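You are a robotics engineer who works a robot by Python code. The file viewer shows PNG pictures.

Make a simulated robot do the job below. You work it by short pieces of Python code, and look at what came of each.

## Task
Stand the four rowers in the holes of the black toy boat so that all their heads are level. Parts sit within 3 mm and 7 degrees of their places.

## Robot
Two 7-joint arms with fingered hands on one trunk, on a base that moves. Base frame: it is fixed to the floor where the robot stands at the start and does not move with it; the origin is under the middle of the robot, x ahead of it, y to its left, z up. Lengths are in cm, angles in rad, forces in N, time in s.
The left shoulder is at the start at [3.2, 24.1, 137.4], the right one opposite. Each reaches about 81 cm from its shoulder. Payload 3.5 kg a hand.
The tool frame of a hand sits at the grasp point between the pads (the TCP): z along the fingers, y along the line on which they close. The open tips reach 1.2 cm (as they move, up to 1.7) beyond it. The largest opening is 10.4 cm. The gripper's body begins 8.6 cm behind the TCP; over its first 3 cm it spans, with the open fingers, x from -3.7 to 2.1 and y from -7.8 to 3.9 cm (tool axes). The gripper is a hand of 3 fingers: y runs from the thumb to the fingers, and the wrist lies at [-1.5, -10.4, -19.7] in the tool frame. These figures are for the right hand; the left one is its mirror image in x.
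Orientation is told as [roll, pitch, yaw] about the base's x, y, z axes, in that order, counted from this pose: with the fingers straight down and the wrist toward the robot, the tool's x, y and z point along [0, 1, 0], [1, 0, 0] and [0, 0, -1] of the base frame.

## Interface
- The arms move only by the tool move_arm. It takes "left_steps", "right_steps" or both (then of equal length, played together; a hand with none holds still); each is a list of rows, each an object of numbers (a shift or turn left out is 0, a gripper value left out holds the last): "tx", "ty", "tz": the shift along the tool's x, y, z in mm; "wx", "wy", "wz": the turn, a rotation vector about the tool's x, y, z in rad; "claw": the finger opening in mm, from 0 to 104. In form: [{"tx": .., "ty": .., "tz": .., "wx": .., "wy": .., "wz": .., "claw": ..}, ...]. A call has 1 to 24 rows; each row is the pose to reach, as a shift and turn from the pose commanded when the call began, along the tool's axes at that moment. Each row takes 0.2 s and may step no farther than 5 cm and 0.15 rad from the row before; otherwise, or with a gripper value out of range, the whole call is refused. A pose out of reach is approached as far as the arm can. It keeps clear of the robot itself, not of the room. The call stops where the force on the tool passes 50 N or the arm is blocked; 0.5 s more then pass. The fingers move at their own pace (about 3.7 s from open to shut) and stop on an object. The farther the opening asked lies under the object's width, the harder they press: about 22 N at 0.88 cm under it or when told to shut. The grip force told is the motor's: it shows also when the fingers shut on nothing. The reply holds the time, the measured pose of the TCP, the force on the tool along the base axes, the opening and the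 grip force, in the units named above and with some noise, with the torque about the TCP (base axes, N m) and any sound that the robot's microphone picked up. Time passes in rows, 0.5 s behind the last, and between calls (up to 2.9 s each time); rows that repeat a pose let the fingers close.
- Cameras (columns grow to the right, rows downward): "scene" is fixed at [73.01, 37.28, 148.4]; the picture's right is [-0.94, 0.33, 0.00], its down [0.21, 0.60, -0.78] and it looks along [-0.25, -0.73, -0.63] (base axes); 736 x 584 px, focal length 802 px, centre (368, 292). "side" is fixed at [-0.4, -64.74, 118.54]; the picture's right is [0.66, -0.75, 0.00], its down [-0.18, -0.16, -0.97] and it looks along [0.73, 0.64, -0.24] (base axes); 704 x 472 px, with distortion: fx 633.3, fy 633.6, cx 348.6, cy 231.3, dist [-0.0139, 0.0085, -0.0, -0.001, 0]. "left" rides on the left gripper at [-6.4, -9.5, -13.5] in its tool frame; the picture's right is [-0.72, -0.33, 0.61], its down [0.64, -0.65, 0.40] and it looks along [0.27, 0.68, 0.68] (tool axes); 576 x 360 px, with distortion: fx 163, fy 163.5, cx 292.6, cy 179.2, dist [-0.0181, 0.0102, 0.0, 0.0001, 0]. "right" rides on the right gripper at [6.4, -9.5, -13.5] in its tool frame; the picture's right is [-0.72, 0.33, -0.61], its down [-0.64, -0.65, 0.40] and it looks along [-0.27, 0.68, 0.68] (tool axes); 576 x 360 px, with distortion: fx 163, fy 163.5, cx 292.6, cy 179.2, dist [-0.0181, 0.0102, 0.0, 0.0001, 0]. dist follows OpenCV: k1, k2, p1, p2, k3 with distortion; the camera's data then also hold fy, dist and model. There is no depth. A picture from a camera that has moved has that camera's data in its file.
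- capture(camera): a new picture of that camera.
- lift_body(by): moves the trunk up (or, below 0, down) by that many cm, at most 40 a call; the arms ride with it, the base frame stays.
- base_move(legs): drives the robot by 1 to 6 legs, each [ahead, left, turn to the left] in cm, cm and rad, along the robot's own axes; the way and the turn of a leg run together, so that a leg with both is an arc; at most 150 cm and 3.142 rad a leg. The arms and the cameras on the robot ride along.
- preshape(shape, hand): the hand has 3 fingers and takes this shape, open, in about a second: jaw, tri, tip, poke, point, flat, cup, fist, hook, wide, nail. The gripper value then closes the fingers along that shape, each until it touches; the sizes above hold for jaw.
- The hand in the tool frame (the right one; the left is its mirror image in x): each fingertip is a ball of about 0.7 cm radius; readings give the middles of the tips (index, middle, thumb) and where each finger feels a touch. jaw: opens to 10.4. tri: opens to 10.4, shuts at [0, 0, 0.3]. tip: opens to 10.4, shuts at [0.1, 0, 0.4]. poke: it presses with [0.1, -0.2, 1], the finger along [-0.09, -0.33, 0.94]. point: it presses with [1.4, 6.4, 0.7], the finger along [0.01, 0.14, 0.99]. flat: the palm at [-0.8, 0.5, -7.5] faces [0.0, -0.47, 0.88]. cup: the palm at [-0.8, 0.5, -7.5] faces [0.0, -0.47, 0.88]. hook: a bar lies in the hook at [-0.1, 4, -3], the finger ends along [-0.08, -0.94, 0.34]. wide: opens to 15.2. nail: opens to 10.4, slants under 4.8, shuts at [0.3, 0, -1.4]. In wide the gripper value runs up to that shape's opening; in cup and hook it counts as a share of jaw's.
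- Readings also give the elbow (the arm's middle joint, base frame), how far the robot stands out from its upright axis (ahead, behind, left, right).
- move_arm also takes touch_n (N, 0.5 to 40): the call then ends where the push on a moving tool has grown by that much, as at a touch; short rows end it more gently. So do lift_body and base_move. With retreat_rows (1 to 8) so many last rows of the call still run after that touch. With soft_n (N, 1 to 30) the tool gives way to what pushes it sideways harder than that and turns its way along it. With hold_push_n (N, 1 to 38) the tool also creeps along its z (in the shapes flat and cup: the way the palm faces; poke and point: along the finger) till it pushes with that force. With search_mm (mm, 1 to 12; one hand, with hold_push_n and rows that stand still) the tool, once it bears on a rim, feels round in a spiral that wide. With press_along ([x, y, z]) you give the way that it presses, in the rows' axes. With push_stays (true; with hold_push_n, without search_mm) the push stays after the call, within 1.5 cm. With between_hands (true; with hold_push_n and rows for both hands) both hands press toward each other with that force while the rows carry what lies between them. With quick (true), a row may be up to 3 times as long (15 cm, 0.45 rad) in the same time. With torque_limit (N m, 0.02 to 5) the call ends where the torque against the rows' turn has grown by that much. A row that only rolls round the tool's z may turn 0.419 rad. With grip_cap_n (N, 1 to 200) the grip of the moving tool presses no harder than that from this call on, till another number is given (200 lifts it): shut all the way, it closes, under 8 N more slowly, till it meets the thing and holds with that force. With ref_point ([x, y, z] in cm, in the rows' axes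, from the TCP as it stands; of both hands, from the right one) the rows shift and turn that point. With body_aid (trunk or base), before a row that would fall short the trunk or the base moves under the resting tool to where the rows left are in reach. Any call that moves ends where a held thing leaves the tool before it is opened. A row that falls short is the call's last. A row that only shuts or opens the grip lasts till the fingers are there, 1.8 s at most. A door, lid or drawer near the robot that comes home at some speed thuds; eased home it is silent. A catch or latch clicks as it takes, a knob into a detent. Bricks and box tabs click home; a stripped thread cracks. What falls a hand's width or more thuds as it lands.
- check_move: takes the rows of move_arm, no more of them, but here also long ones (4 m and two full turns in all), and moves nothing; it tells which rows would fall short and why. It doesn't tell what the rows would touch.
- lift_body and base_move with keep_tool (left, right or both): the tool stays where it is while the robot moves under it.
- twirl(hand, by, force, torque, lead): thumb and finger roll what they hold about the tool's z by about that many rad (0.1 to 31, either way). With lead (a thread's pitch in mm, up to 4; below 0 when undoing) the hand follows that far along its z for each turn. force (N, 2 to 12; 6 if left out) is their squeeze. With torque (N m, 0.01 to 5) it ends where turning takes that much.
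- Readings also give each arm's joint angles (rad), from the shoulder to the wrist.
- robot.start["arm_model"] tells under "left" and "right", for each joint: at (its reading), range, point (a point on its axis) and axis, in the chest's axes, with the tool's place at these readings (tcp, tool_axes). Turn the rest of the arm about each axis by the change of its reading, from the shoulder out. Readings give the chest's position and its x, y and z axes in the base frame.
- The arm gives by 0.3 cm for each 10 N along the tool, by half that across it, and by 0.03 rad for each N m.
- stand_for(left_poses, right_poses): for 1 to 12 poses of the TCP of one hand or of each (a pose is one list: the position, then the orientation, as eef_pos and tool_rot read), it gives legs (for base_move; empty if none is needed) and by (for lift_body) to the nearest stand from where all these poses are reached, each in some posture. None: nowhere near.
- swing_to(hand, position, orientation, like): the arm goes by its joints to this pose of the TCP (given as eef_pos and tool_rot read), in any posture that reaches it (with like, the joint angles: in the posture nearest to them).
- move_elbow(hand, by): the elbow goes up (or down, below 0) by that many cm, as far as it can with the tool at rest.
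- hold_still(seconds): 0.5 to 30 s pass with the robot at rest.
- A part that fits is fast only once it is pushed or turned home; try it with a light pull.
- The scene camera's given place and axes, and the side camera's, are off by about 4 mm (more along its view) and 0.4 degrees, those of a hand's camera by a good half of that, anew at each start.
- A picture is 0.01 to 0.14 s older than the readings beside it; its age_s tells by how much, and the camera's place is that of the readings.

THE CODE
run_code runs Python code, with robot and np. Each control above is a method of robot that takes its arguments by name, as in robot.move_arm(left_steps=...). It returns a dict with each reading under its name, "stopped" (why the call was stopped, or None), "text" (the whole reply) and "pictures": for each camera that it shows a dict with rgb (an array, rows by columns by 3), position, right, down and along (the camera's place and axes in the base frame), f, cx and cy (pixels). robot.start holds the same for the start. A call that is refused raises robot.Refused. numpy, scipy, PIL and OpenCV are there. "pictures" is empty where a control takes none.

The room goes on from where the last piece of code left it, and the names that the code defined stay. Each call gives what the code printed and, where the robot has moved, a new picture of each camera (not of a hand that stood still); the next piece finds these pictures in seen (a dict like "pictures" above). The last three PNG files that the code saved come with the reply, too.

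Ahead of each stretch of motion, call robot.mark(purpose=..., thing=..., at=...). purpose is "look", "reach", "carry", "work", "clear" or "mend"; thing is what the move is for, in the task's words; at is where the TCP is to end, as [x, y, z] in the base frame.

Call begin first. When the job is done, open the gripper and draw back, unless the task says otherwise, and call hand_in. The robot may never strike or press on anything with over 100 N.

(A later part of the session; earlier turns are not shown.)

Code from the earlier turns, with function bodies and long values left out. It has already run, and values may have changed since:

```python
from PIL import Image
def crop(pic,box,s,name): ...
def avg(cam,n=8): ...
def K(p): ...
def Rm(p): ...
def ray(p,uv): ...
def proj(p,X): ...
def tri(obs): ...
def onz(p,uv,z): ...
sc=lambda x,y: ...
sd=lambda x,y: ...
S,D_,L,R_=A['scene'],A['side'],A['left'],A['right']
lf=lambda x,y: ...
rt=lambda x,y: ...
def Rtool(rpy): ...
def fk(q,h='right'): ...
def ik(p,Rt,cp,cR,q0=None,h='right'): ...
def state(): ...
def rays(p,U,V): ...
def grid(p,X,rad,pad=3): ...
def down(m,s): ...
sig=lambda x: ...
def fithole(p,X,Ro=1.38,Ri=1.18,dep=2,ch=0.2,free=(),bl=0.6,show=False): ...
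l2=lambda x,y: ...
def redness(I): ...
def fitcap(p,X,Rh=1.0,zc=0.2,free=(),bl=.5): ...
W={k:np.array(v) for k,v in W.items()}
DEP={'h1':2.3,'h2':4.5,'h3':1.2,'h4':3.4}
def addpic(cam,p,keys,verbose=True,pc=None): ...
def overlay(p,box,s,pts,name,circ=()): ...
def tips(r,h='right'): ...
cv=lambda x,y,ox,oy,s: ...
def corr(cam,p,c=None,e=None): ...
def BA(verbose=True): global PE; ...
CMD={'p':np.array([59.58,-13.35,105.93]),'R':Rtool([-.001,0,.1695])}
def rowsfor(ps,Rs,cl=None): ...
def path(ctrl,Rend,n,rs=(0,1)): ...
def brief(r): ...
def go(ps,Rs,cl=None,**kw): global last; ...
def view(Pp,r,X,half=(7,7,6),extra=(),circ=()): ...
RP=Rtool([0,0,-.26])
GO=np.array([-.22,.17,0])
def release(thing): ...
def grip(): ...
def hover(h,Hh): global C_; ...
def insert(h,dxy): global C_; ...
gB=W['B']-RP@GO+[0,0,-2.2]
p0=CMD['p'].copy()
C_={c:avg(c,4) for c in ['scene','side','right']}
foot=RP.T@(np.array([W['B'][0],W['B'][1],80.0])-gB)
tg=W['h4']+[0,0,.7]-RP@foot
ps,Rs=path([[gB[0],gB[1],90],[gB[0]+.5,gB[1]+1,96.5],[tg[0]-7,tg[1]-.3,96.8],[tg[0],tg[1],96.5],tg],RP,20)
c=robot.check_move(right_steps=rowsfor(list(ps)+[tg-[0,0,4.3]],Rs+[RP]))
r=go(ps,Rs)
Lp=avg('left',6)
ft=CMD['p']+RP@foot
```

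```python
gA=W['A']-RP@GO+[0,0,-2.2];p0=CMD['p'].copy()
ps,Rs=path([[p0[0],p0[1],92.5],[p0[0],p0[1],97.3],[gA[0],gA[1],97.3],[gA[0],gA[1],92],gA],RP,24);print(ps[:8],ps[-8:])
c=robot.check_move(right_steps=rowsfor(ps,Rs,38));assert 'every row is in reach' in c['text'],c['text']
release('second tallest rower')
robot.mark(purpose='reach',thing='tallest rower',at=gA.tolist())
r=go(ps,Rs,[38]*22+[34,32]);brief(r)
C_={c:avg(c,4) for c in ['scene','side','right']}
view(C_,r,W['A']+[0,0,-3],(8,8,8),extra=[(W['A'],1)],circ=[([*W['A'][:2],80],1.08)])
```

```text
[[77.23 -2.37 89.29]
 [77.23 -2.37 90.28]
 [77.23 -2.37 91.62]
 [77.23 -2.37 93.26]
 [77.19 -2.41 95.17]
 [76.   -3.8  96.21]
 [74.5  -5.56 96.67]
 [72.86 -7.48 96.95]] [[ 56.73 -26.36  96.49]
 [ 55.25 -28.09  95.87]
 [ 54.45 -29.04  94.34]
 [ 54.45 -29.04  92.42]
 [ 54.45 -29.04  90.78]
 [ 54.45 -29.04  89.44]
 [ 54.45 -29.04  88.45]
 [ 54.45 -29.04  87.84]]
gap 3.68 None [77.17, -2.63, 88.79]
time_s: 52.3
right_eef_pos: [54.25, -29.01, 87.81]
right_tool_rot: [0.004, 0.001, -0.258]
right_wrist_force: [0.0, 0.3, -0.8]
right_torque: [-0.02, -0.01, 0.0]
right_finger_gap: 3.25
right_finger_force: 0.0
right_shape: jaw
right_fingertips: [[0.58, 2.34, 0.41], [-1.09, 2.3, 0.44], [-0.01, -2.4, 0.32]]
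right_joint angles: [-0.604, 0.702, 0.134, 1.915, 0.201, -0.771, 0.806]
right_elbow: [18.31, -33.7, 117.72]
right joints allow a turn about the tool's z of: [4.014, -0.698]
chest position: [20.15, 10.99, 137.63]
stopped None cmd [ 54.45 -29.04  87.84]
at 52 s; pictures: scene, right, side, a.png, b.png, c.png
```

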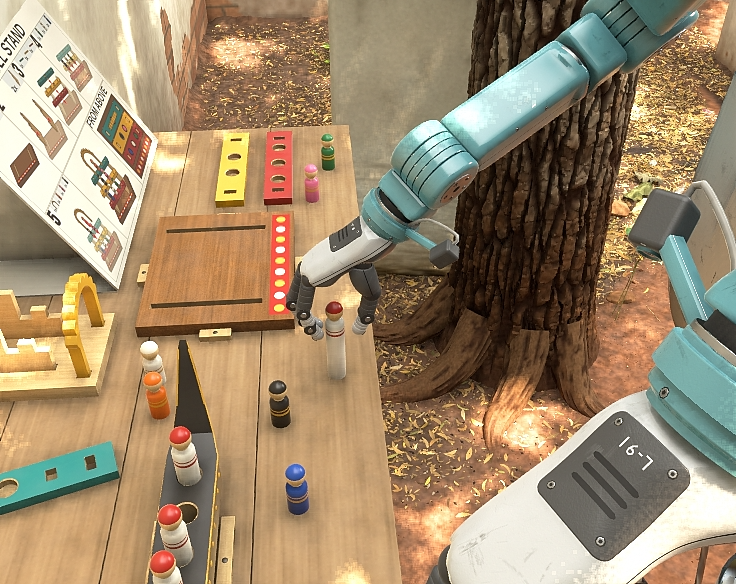

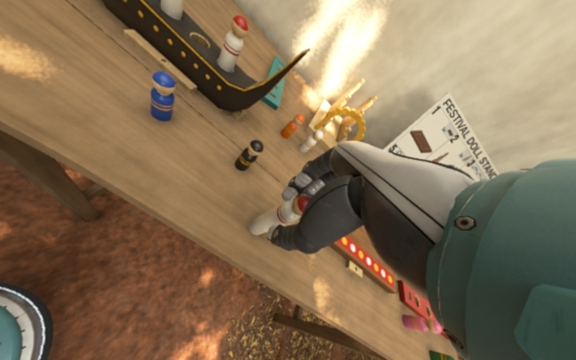

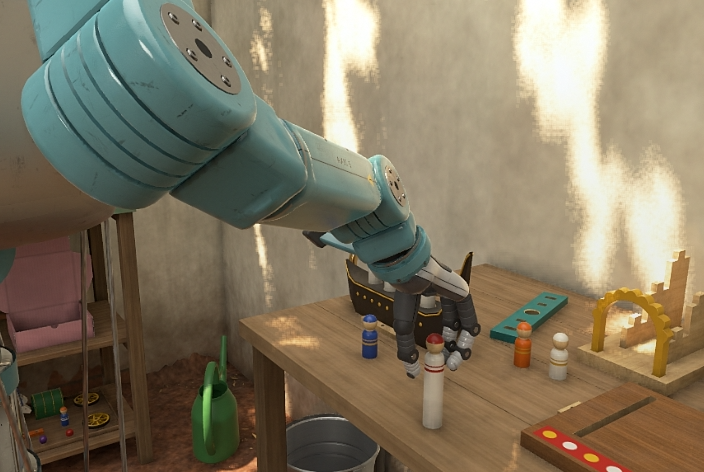

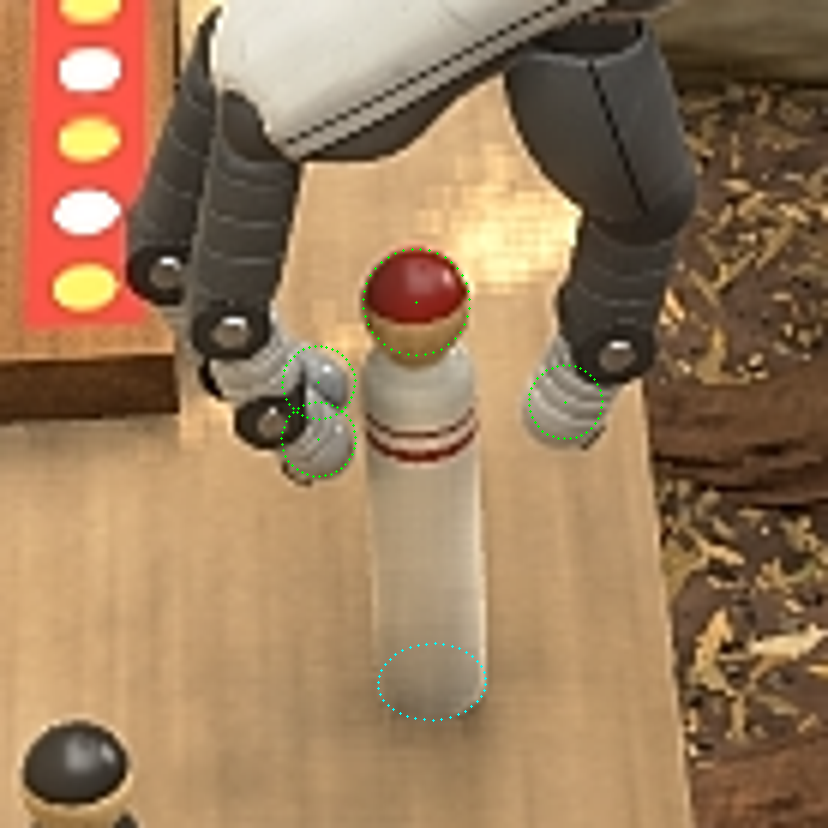

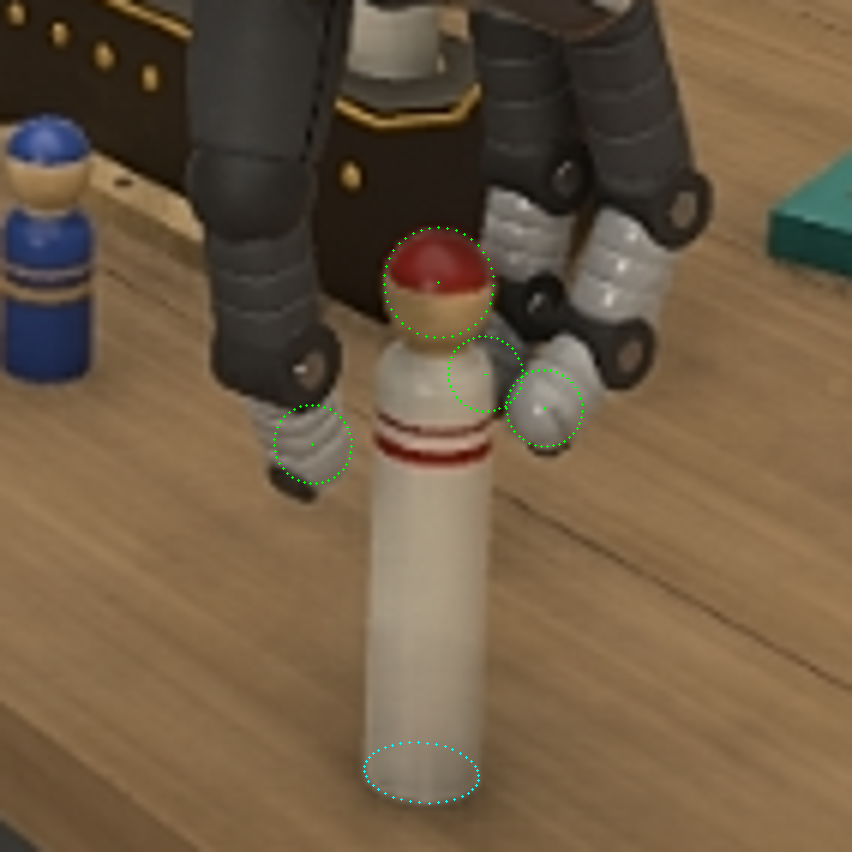

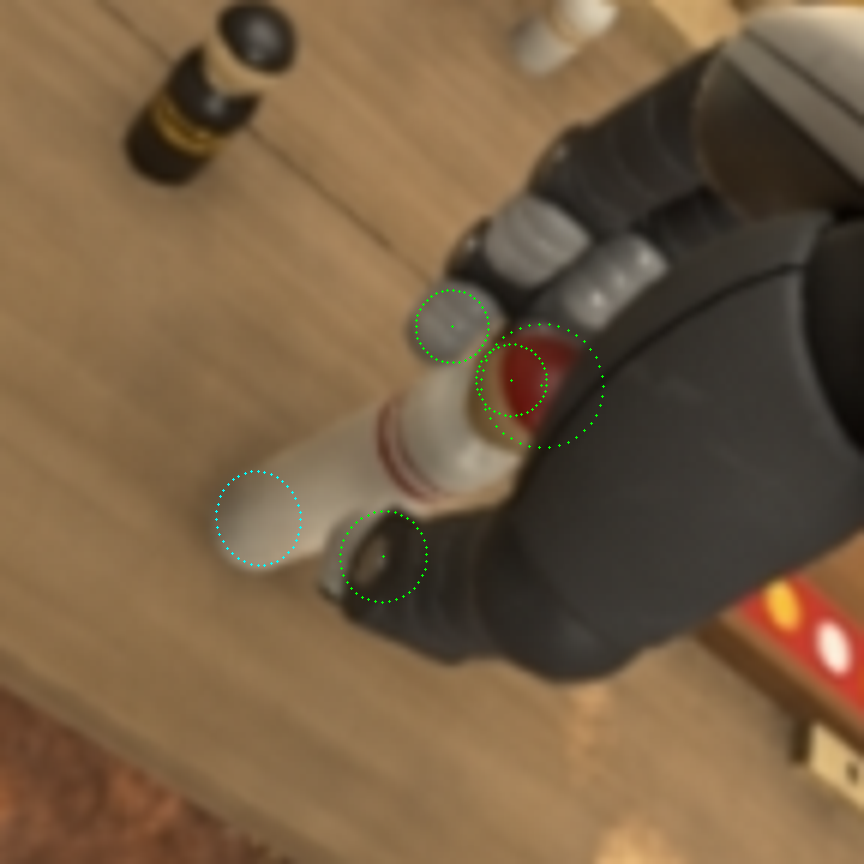

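```python
g2=gA+RP@[0,.22,0]
r=go([g2]*3,[RP]*3,[28,0,0],grip_cap_n=10);print(r['right_finger_gap'],r['right_finger_force'],r['right_fingertips'],r['right_eef_pos'])
assert 1.2<r['right_finger_gap']<2.3 and r['right_finger_force']>5
foot=RP.T@(np.array([W['A'][0],W['A'][1],80.03])-np.array(r['right_eef_pos']));print(foot)
tg=W['h2']+[0,0,.7]-RP@foot
ps,Rs=path([[g2[0],g2[1],91],[g2[0]+.5,g2[1]+.7,97.6],[tg[0]-7,tg[1]+.6,97.8],[tg[0],tg[1],97.5],tg],RP,21)
fp=ps+RP@foot
print('clear',[np.linalg.norm(fp[:,:2]-W[h][:2],axis=1).min() for h in('h1','h3')]);print(fp[4:12])
assert min(np.linalg.norm(fp[:,:2]-W[h][:2],axis=1).min() for h in('h1','h3'))>3.8
c=robot.check_move(right_steps=rowsfor(list(ps)+[tg-[0,0,5.3]],Rs+[RP]));assert 'every row is in reach' in c['text'],c['text']
robot.mark(purpose='carry',thing='tallest rower',at=[tg[0],tg[1],88.8])
r=go(ps,Rs);brief(r)
hover('h2',11.0)
```

```text
1.5 6.4 [[0.66, 1.3, 0.38], [-1.09, 1.36, 0.38], [-0.01, -1.59, 0.32]] [54.49, -29.12, 87.85]
[-0.15  0.11  7.82]
clear [np.float64(4.3313810356071105), np.float64(4.39798640925262)]
[[ 54.95 -28.94  86.23]
 [ 55.51 -28.15  87.98]
 [ 56.67 -26.5   88.94]
 [ 58.01 -24.6   89.46]
 [ 59.42 -22.58  89.73]
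 [ 60.88 -20.5   89.86]
 [ 62.36 -18.41  89.89]
 [ 63.9  -16.39  89.91]]
time_s: 58.5
right_eef_pos: [74.71, -11.01, 94.05]
right_tool_rot: [0.002, 0.001, -0.258]
right_wrist_force: [0.3, 0.1, -0.7]
right_torque: [0.02, 0.0, 0.04]
right_finger_gap: 1.57
right_finger_force: 7.3
right_shape: jaw
right_fingertips: [[0.66, 1.3, 0.38], [-1.09, 1.36, 0.38], [-0.01, -1.59, 0.32]]
right_touch: [[0.26, 0.81, 0.37], [-0.82, 0.92, 0.34], [-0.12, -1.1, 0.37]]
right_joint angles: [0.354, 0.438, -0.372, 1.574, 0.066, -1.258, 0.806]
right_elbow: [39.15, -22.1, 112.22]
right joints allow a turn about the tool's z of: [1.745, -1.92]
chest position: [20.16, 10.99, 137.6]
stopped None cmd [ 74.85 -10.91  94.03]
at 59 s; pictures: scene, right, side, a.png, b.png, c.png
```

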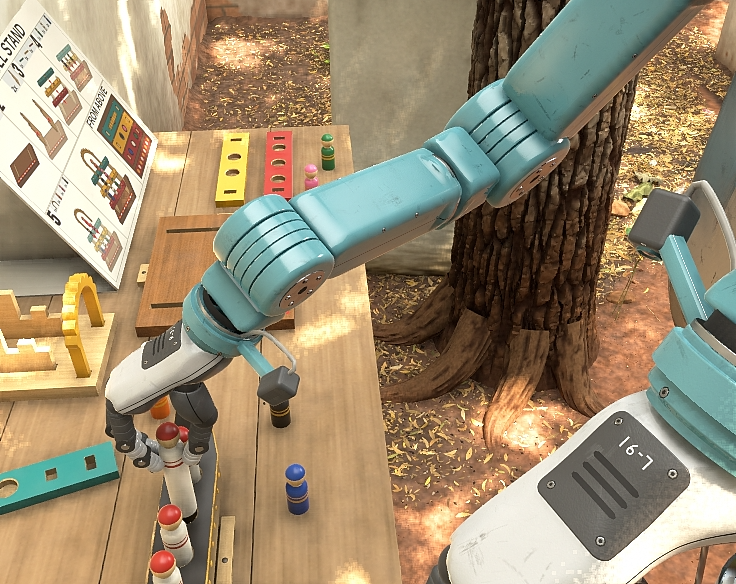

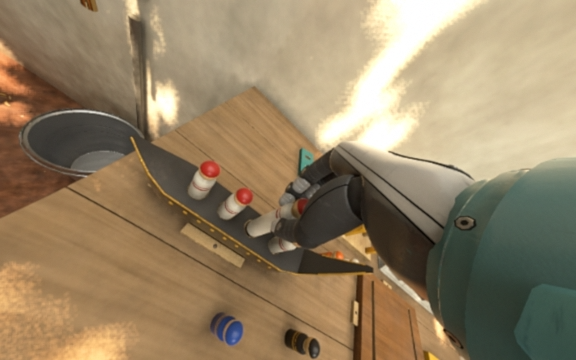

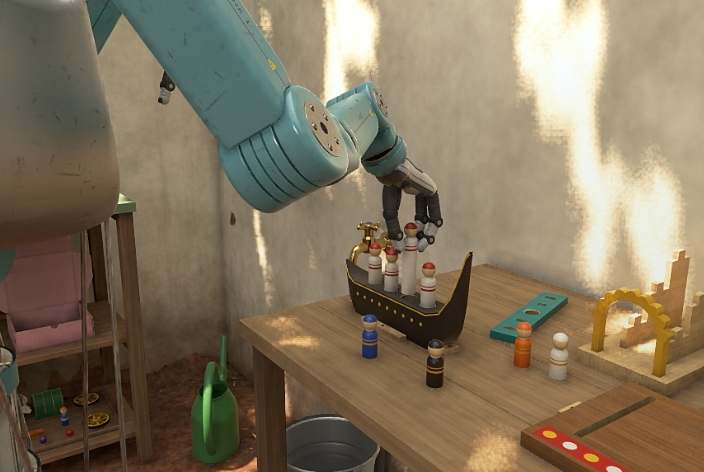

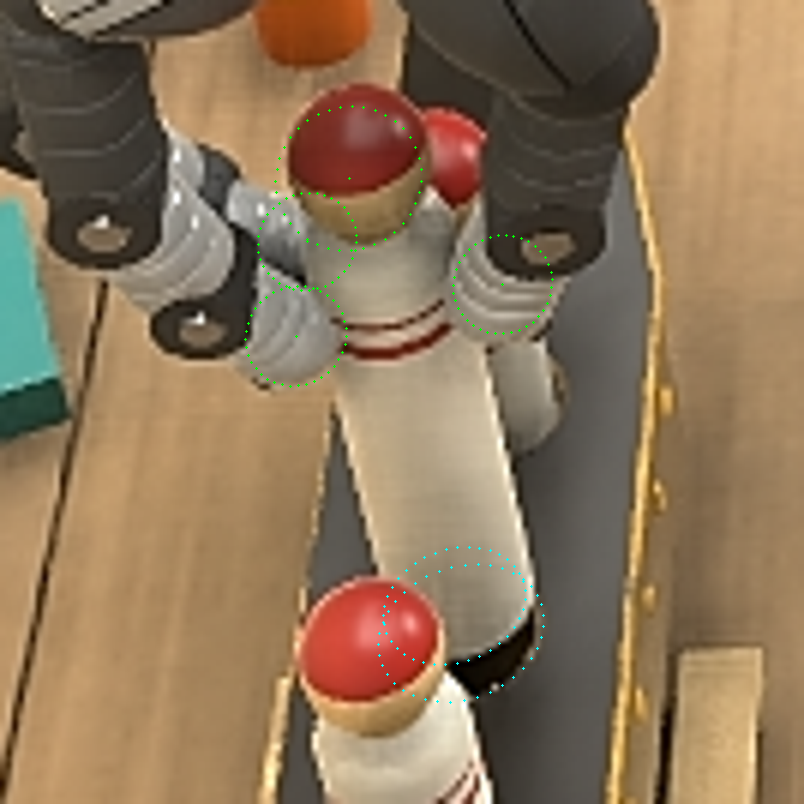

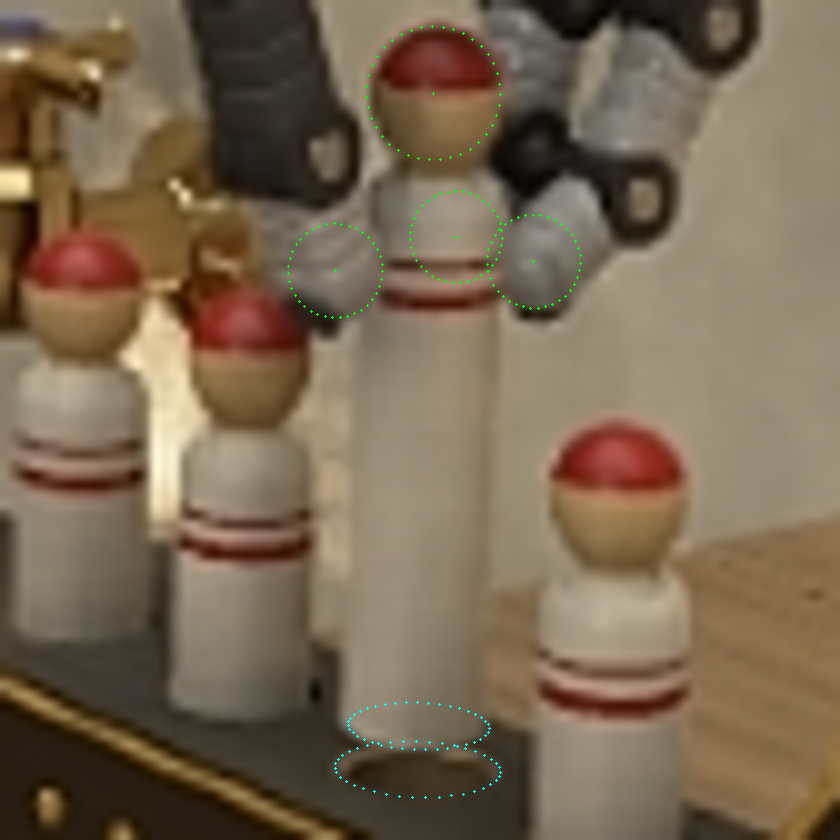

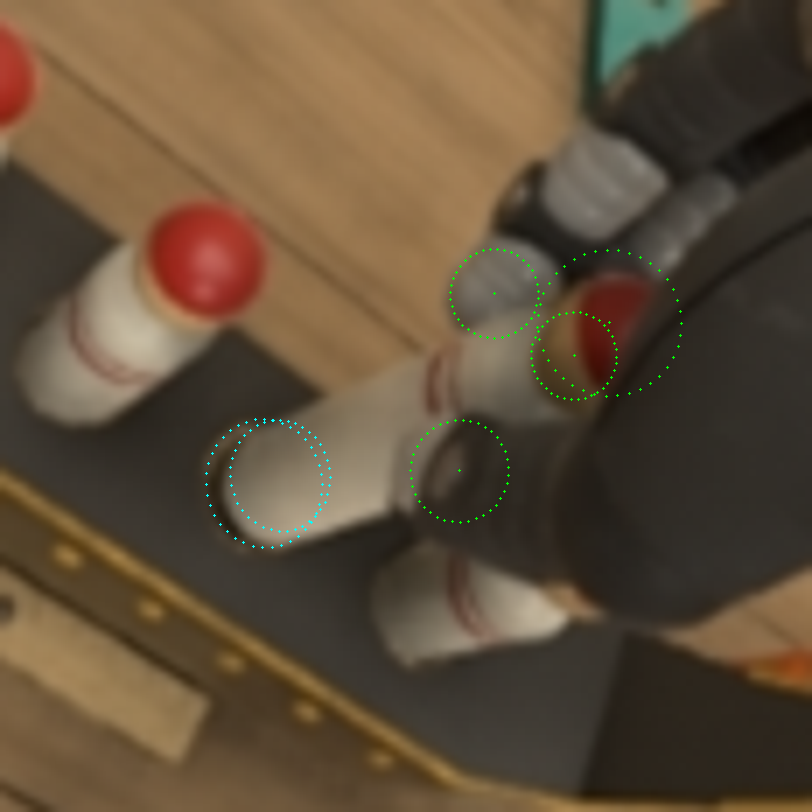

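```python
p=CMD['p'].copy()
zs=[p[2]-.2,p[2]-.45,p[2]-.75,p[2]-1.1]+list(np.arange(p[2]-1.55,89.2,-.46))+[89.05,88.9,88.78,88.68]
ps=[[p[0]+np.interp(z,[89.5,93],[.13,.18]),p[1]+np.interp(z,[89.5,93],[.13,0]),z] for z in zs]
r=go(ps,[RP]*len(ps),touch_n=4);brief(r)
if r['stopped']:
    z=r['right_eef_pos'][2];CMD['p']=np.array([p[0]+np.interp(z,[89.5,93],[.13,.18]),p[1]+np.interp(z,[89.5,93],[.13,0]),z]);CMD['R']=RP
C_={c:avg(c,4) for c in ['scene','side','right']}
view(C_,r,W['h2']+[0,0,3],(8,9,9),extra=[(W[h]+[0,0,5.5],1) for h in DEP],circ=[(W['h2'],1.27)])
```

```text
time_s: 62.1
right_eef_pos: [74.89, -10.72, 88.78]
right_tool_rot: [0.004, -0.001, -0.258]
right_wrist_force: [-0.2, -1.2, 1.1]
right_torque: [0.0, 0.02, -0.05]
right_finger_gap: 1.54
right_finger_force: 6.9
right_shape: jaw
right_fingertips: [[0.66, 1.3, 0.38], [-1.09, 1.36, 0.38], [0.12, -1.63, 0.31]]
right_touch: [[0.36, 0.83, 0.44], [-0.85, 0.97, 0.43], [-0.22, -1.1, 0.28]]
right_joint angles: [0.351, 0.4, -0.412, 1.398, 0.017, -1.091, 0.848]
right_elbow: [39.31, -21.06, 111.28]
right joints allow a turn about the tool's z of: [1.396, -1.745]
chest position: [20.04, 10.96, 137.55]
stopped None cmd [ 74.98 -10.78  88.68]
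at 62 s; pictures: scene, right, side, a.png, b.png, c.png
```

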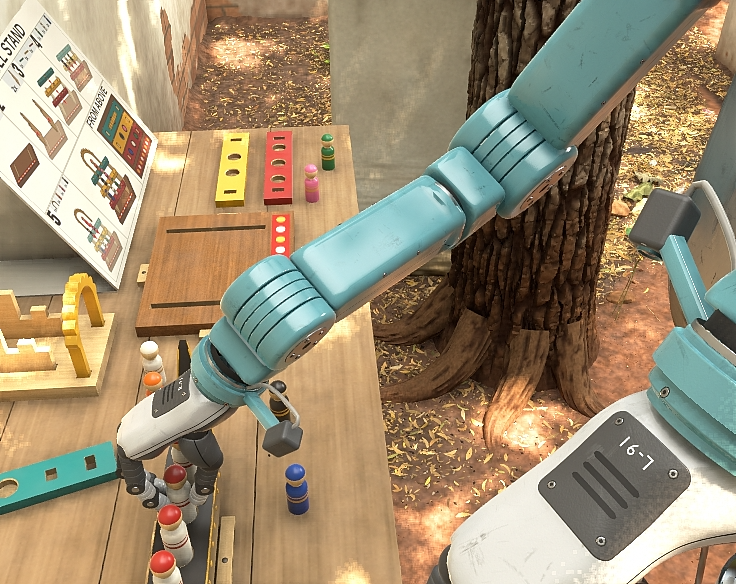

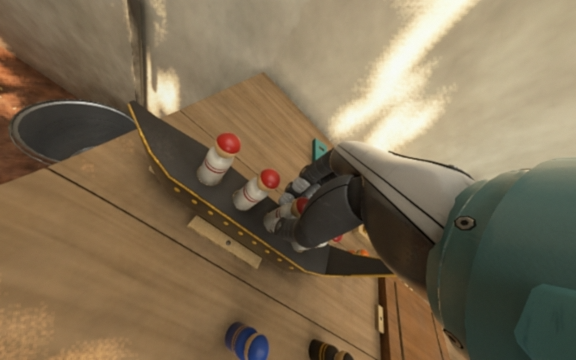

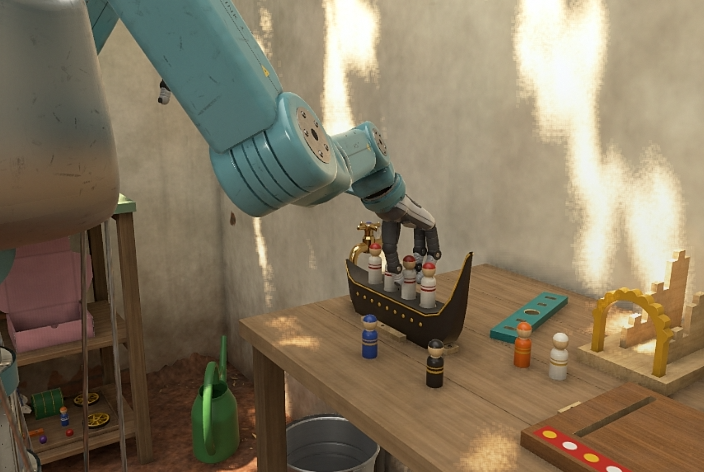

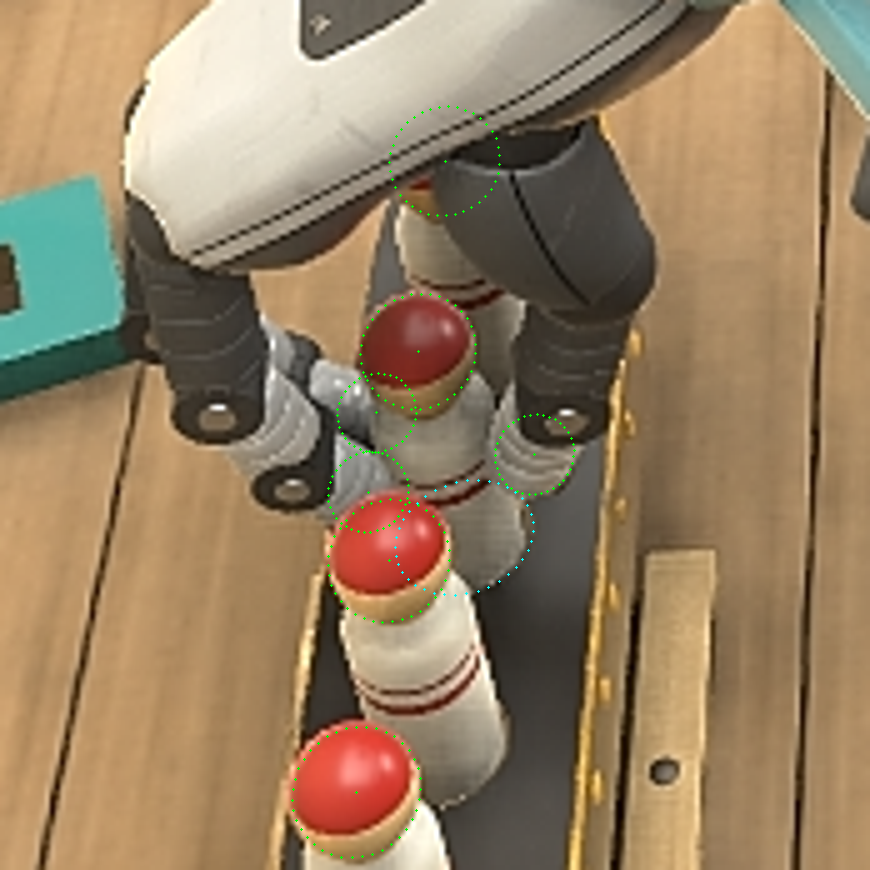

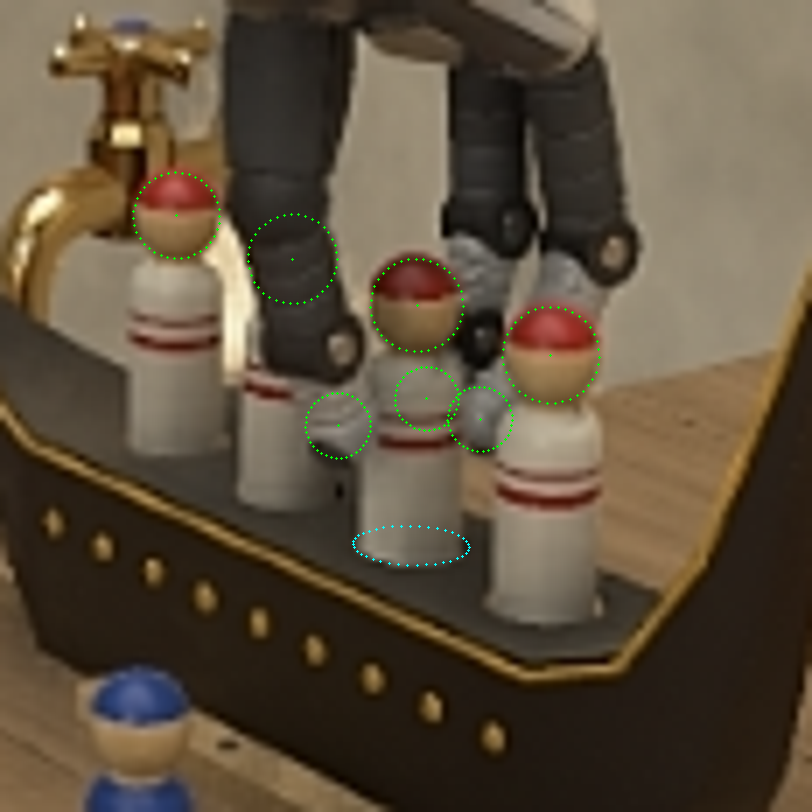

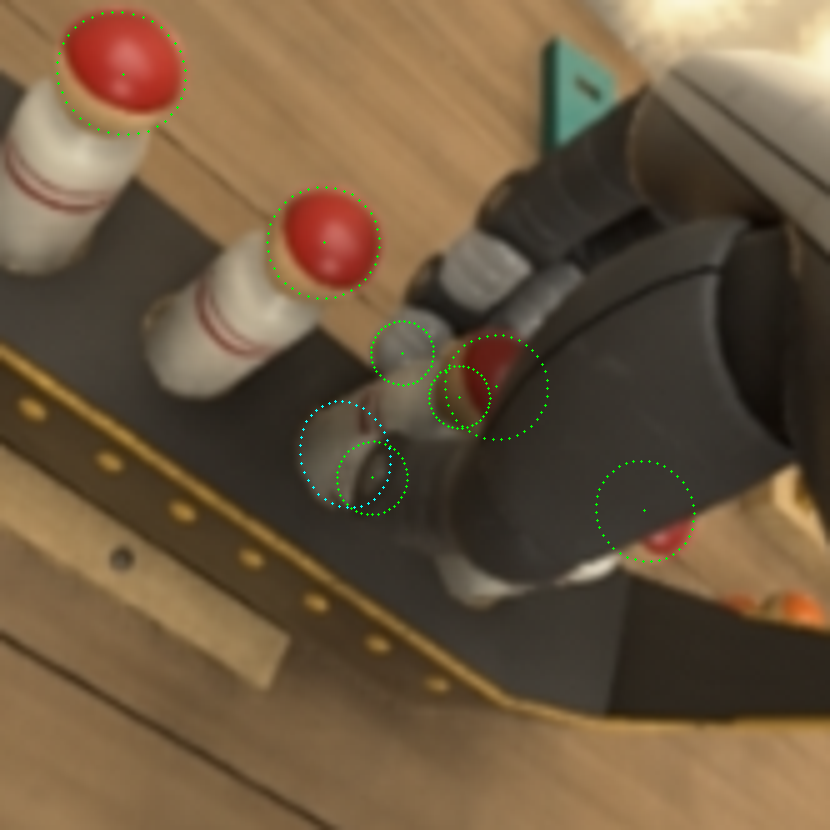

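```python
release('tallest rower')
p0=CMD['p'].copy();end=[62,-12,106]
ps,Rs=path([[p0[0],p0[1],93],[p0[0],p0[1],100],end],RP,13)
robot.mark(purpose='clear',thing='black toy boat',at=end)
r=go(ps,Rs,[38]*6+[70]*7);brief(r)
F={c:avg(c,6) for c in ['scene','side','right','left']}
for h in DEP:
    X=W[h]+[0,0,5.55];ob=[]
    for c in F:
        pc=corr(c,F[c]);u0=proj(pc,X)[0];Hh,Ww=F[c]['rgb'].shape[:2]
        if not(14<u0[0]<Ww-22 and 10<u0[1]<Hh-12): continue
        try:
            q,u=fitcap(pc,X,zc=.25)
            if q['rms']<.16: ob.append((pc,u))
        except Exception as e: print(c,e)
    Xh,e=tri(ob);print(h,'head',Xh,'off axis',Xh[:2]-W[h][:2],np.array(e))
overlay(corr('side',F['side']),(330,220,590,400),4,[(W[h]+[0,0,5.55],1) for h in DEP],'a.png')
Image.fromarray(np.hstack([S['rgb'][110:,:420],F['scene']['rgb'][110:,:420]])).save('b.png')
```

```text
gap 3.69 None [74.98, -10.88, 88.7]
time_s: 66.5
right_eef_pos: [62.1, -12.1, 105.96]
right_tool_rot: [0.004, -0.001, -0.258]
right_wrist_force: [-0.4, -0.6, -0.2]
right_torque: [0.0, -0.01, -0.02]
right_finger_gap: 7.0
right_finger_force: 0.0
right_shape: jaw
right_fingertips: [[0.65, 4.22, 0.35], [-1.13, 4.17, 0.44], [-0.05, -4.28, 0.31]]
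right_joint angles: [0.113, 0.614, -0.225, 2.34, 0.173, -1.766, 0.885]
right_elbow: [33.55, -28.07, 112.74]
right joints allow a turn about the tool's z of: [0.349, -4.363]
chest position: [20.05, 10.96, 137.55]
stopped None cmd [ 62. -12. 106.]
h1 head [ 73.82 -15.34  91.12] off axis [ 0.03 -0.01] [0.03 0.01 0.04]
h2 head [ 74.93 -11.08  91.11] off axis [0.01 0.01] [0.04 0.03 0.03 0.04]
h3 head [75.97 -6.86 91.13] off axis [-0.07 -0.03] [0.03 0.02 0.04 0.05]
h4 head [77.17 -2.57 91.11] off axis [0.01 0.02] [0.03 0.01 0.04 0.03]
at 67 s; pictures: scene, right, side, a.png, b.png
```

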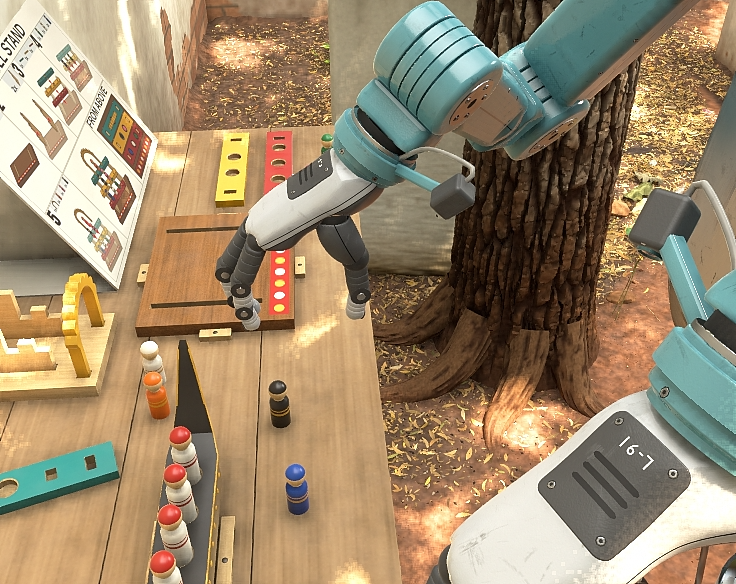

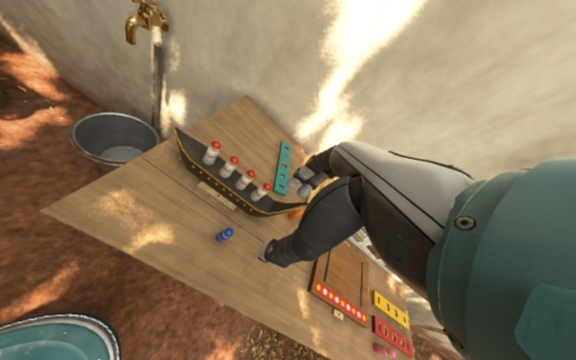

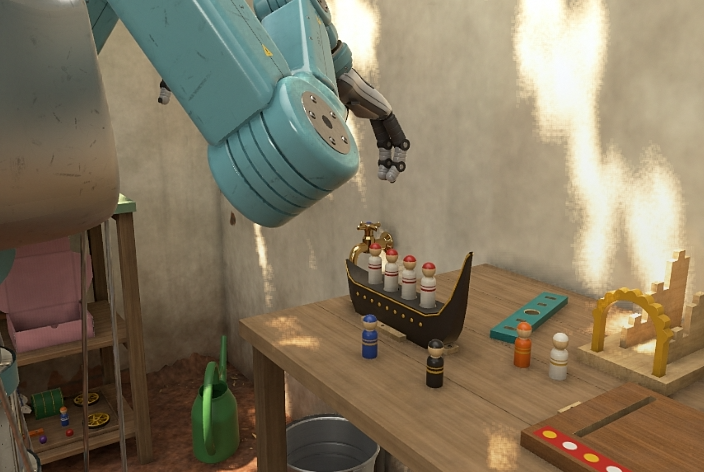

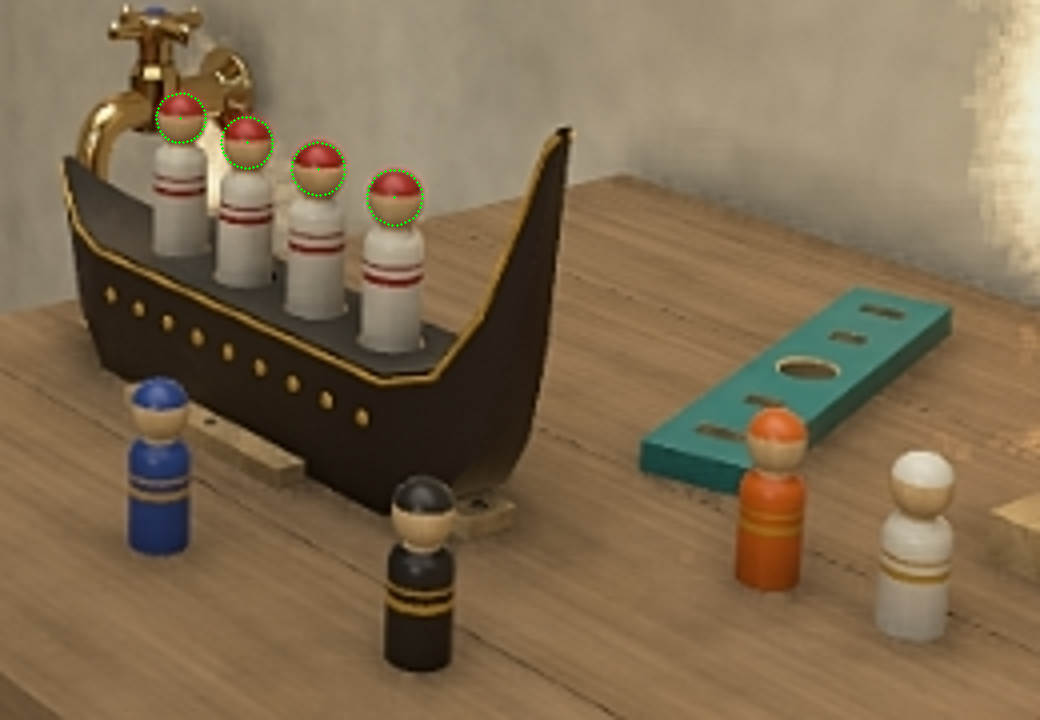

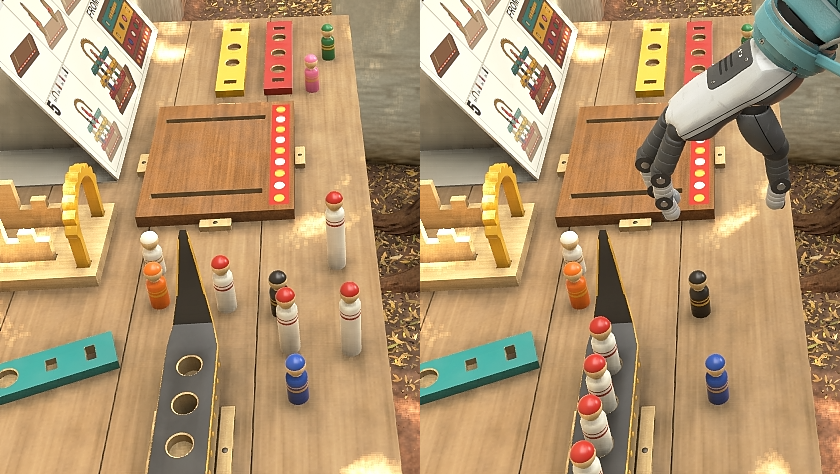

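Request:
hand_in()

```text
Handed in.
```

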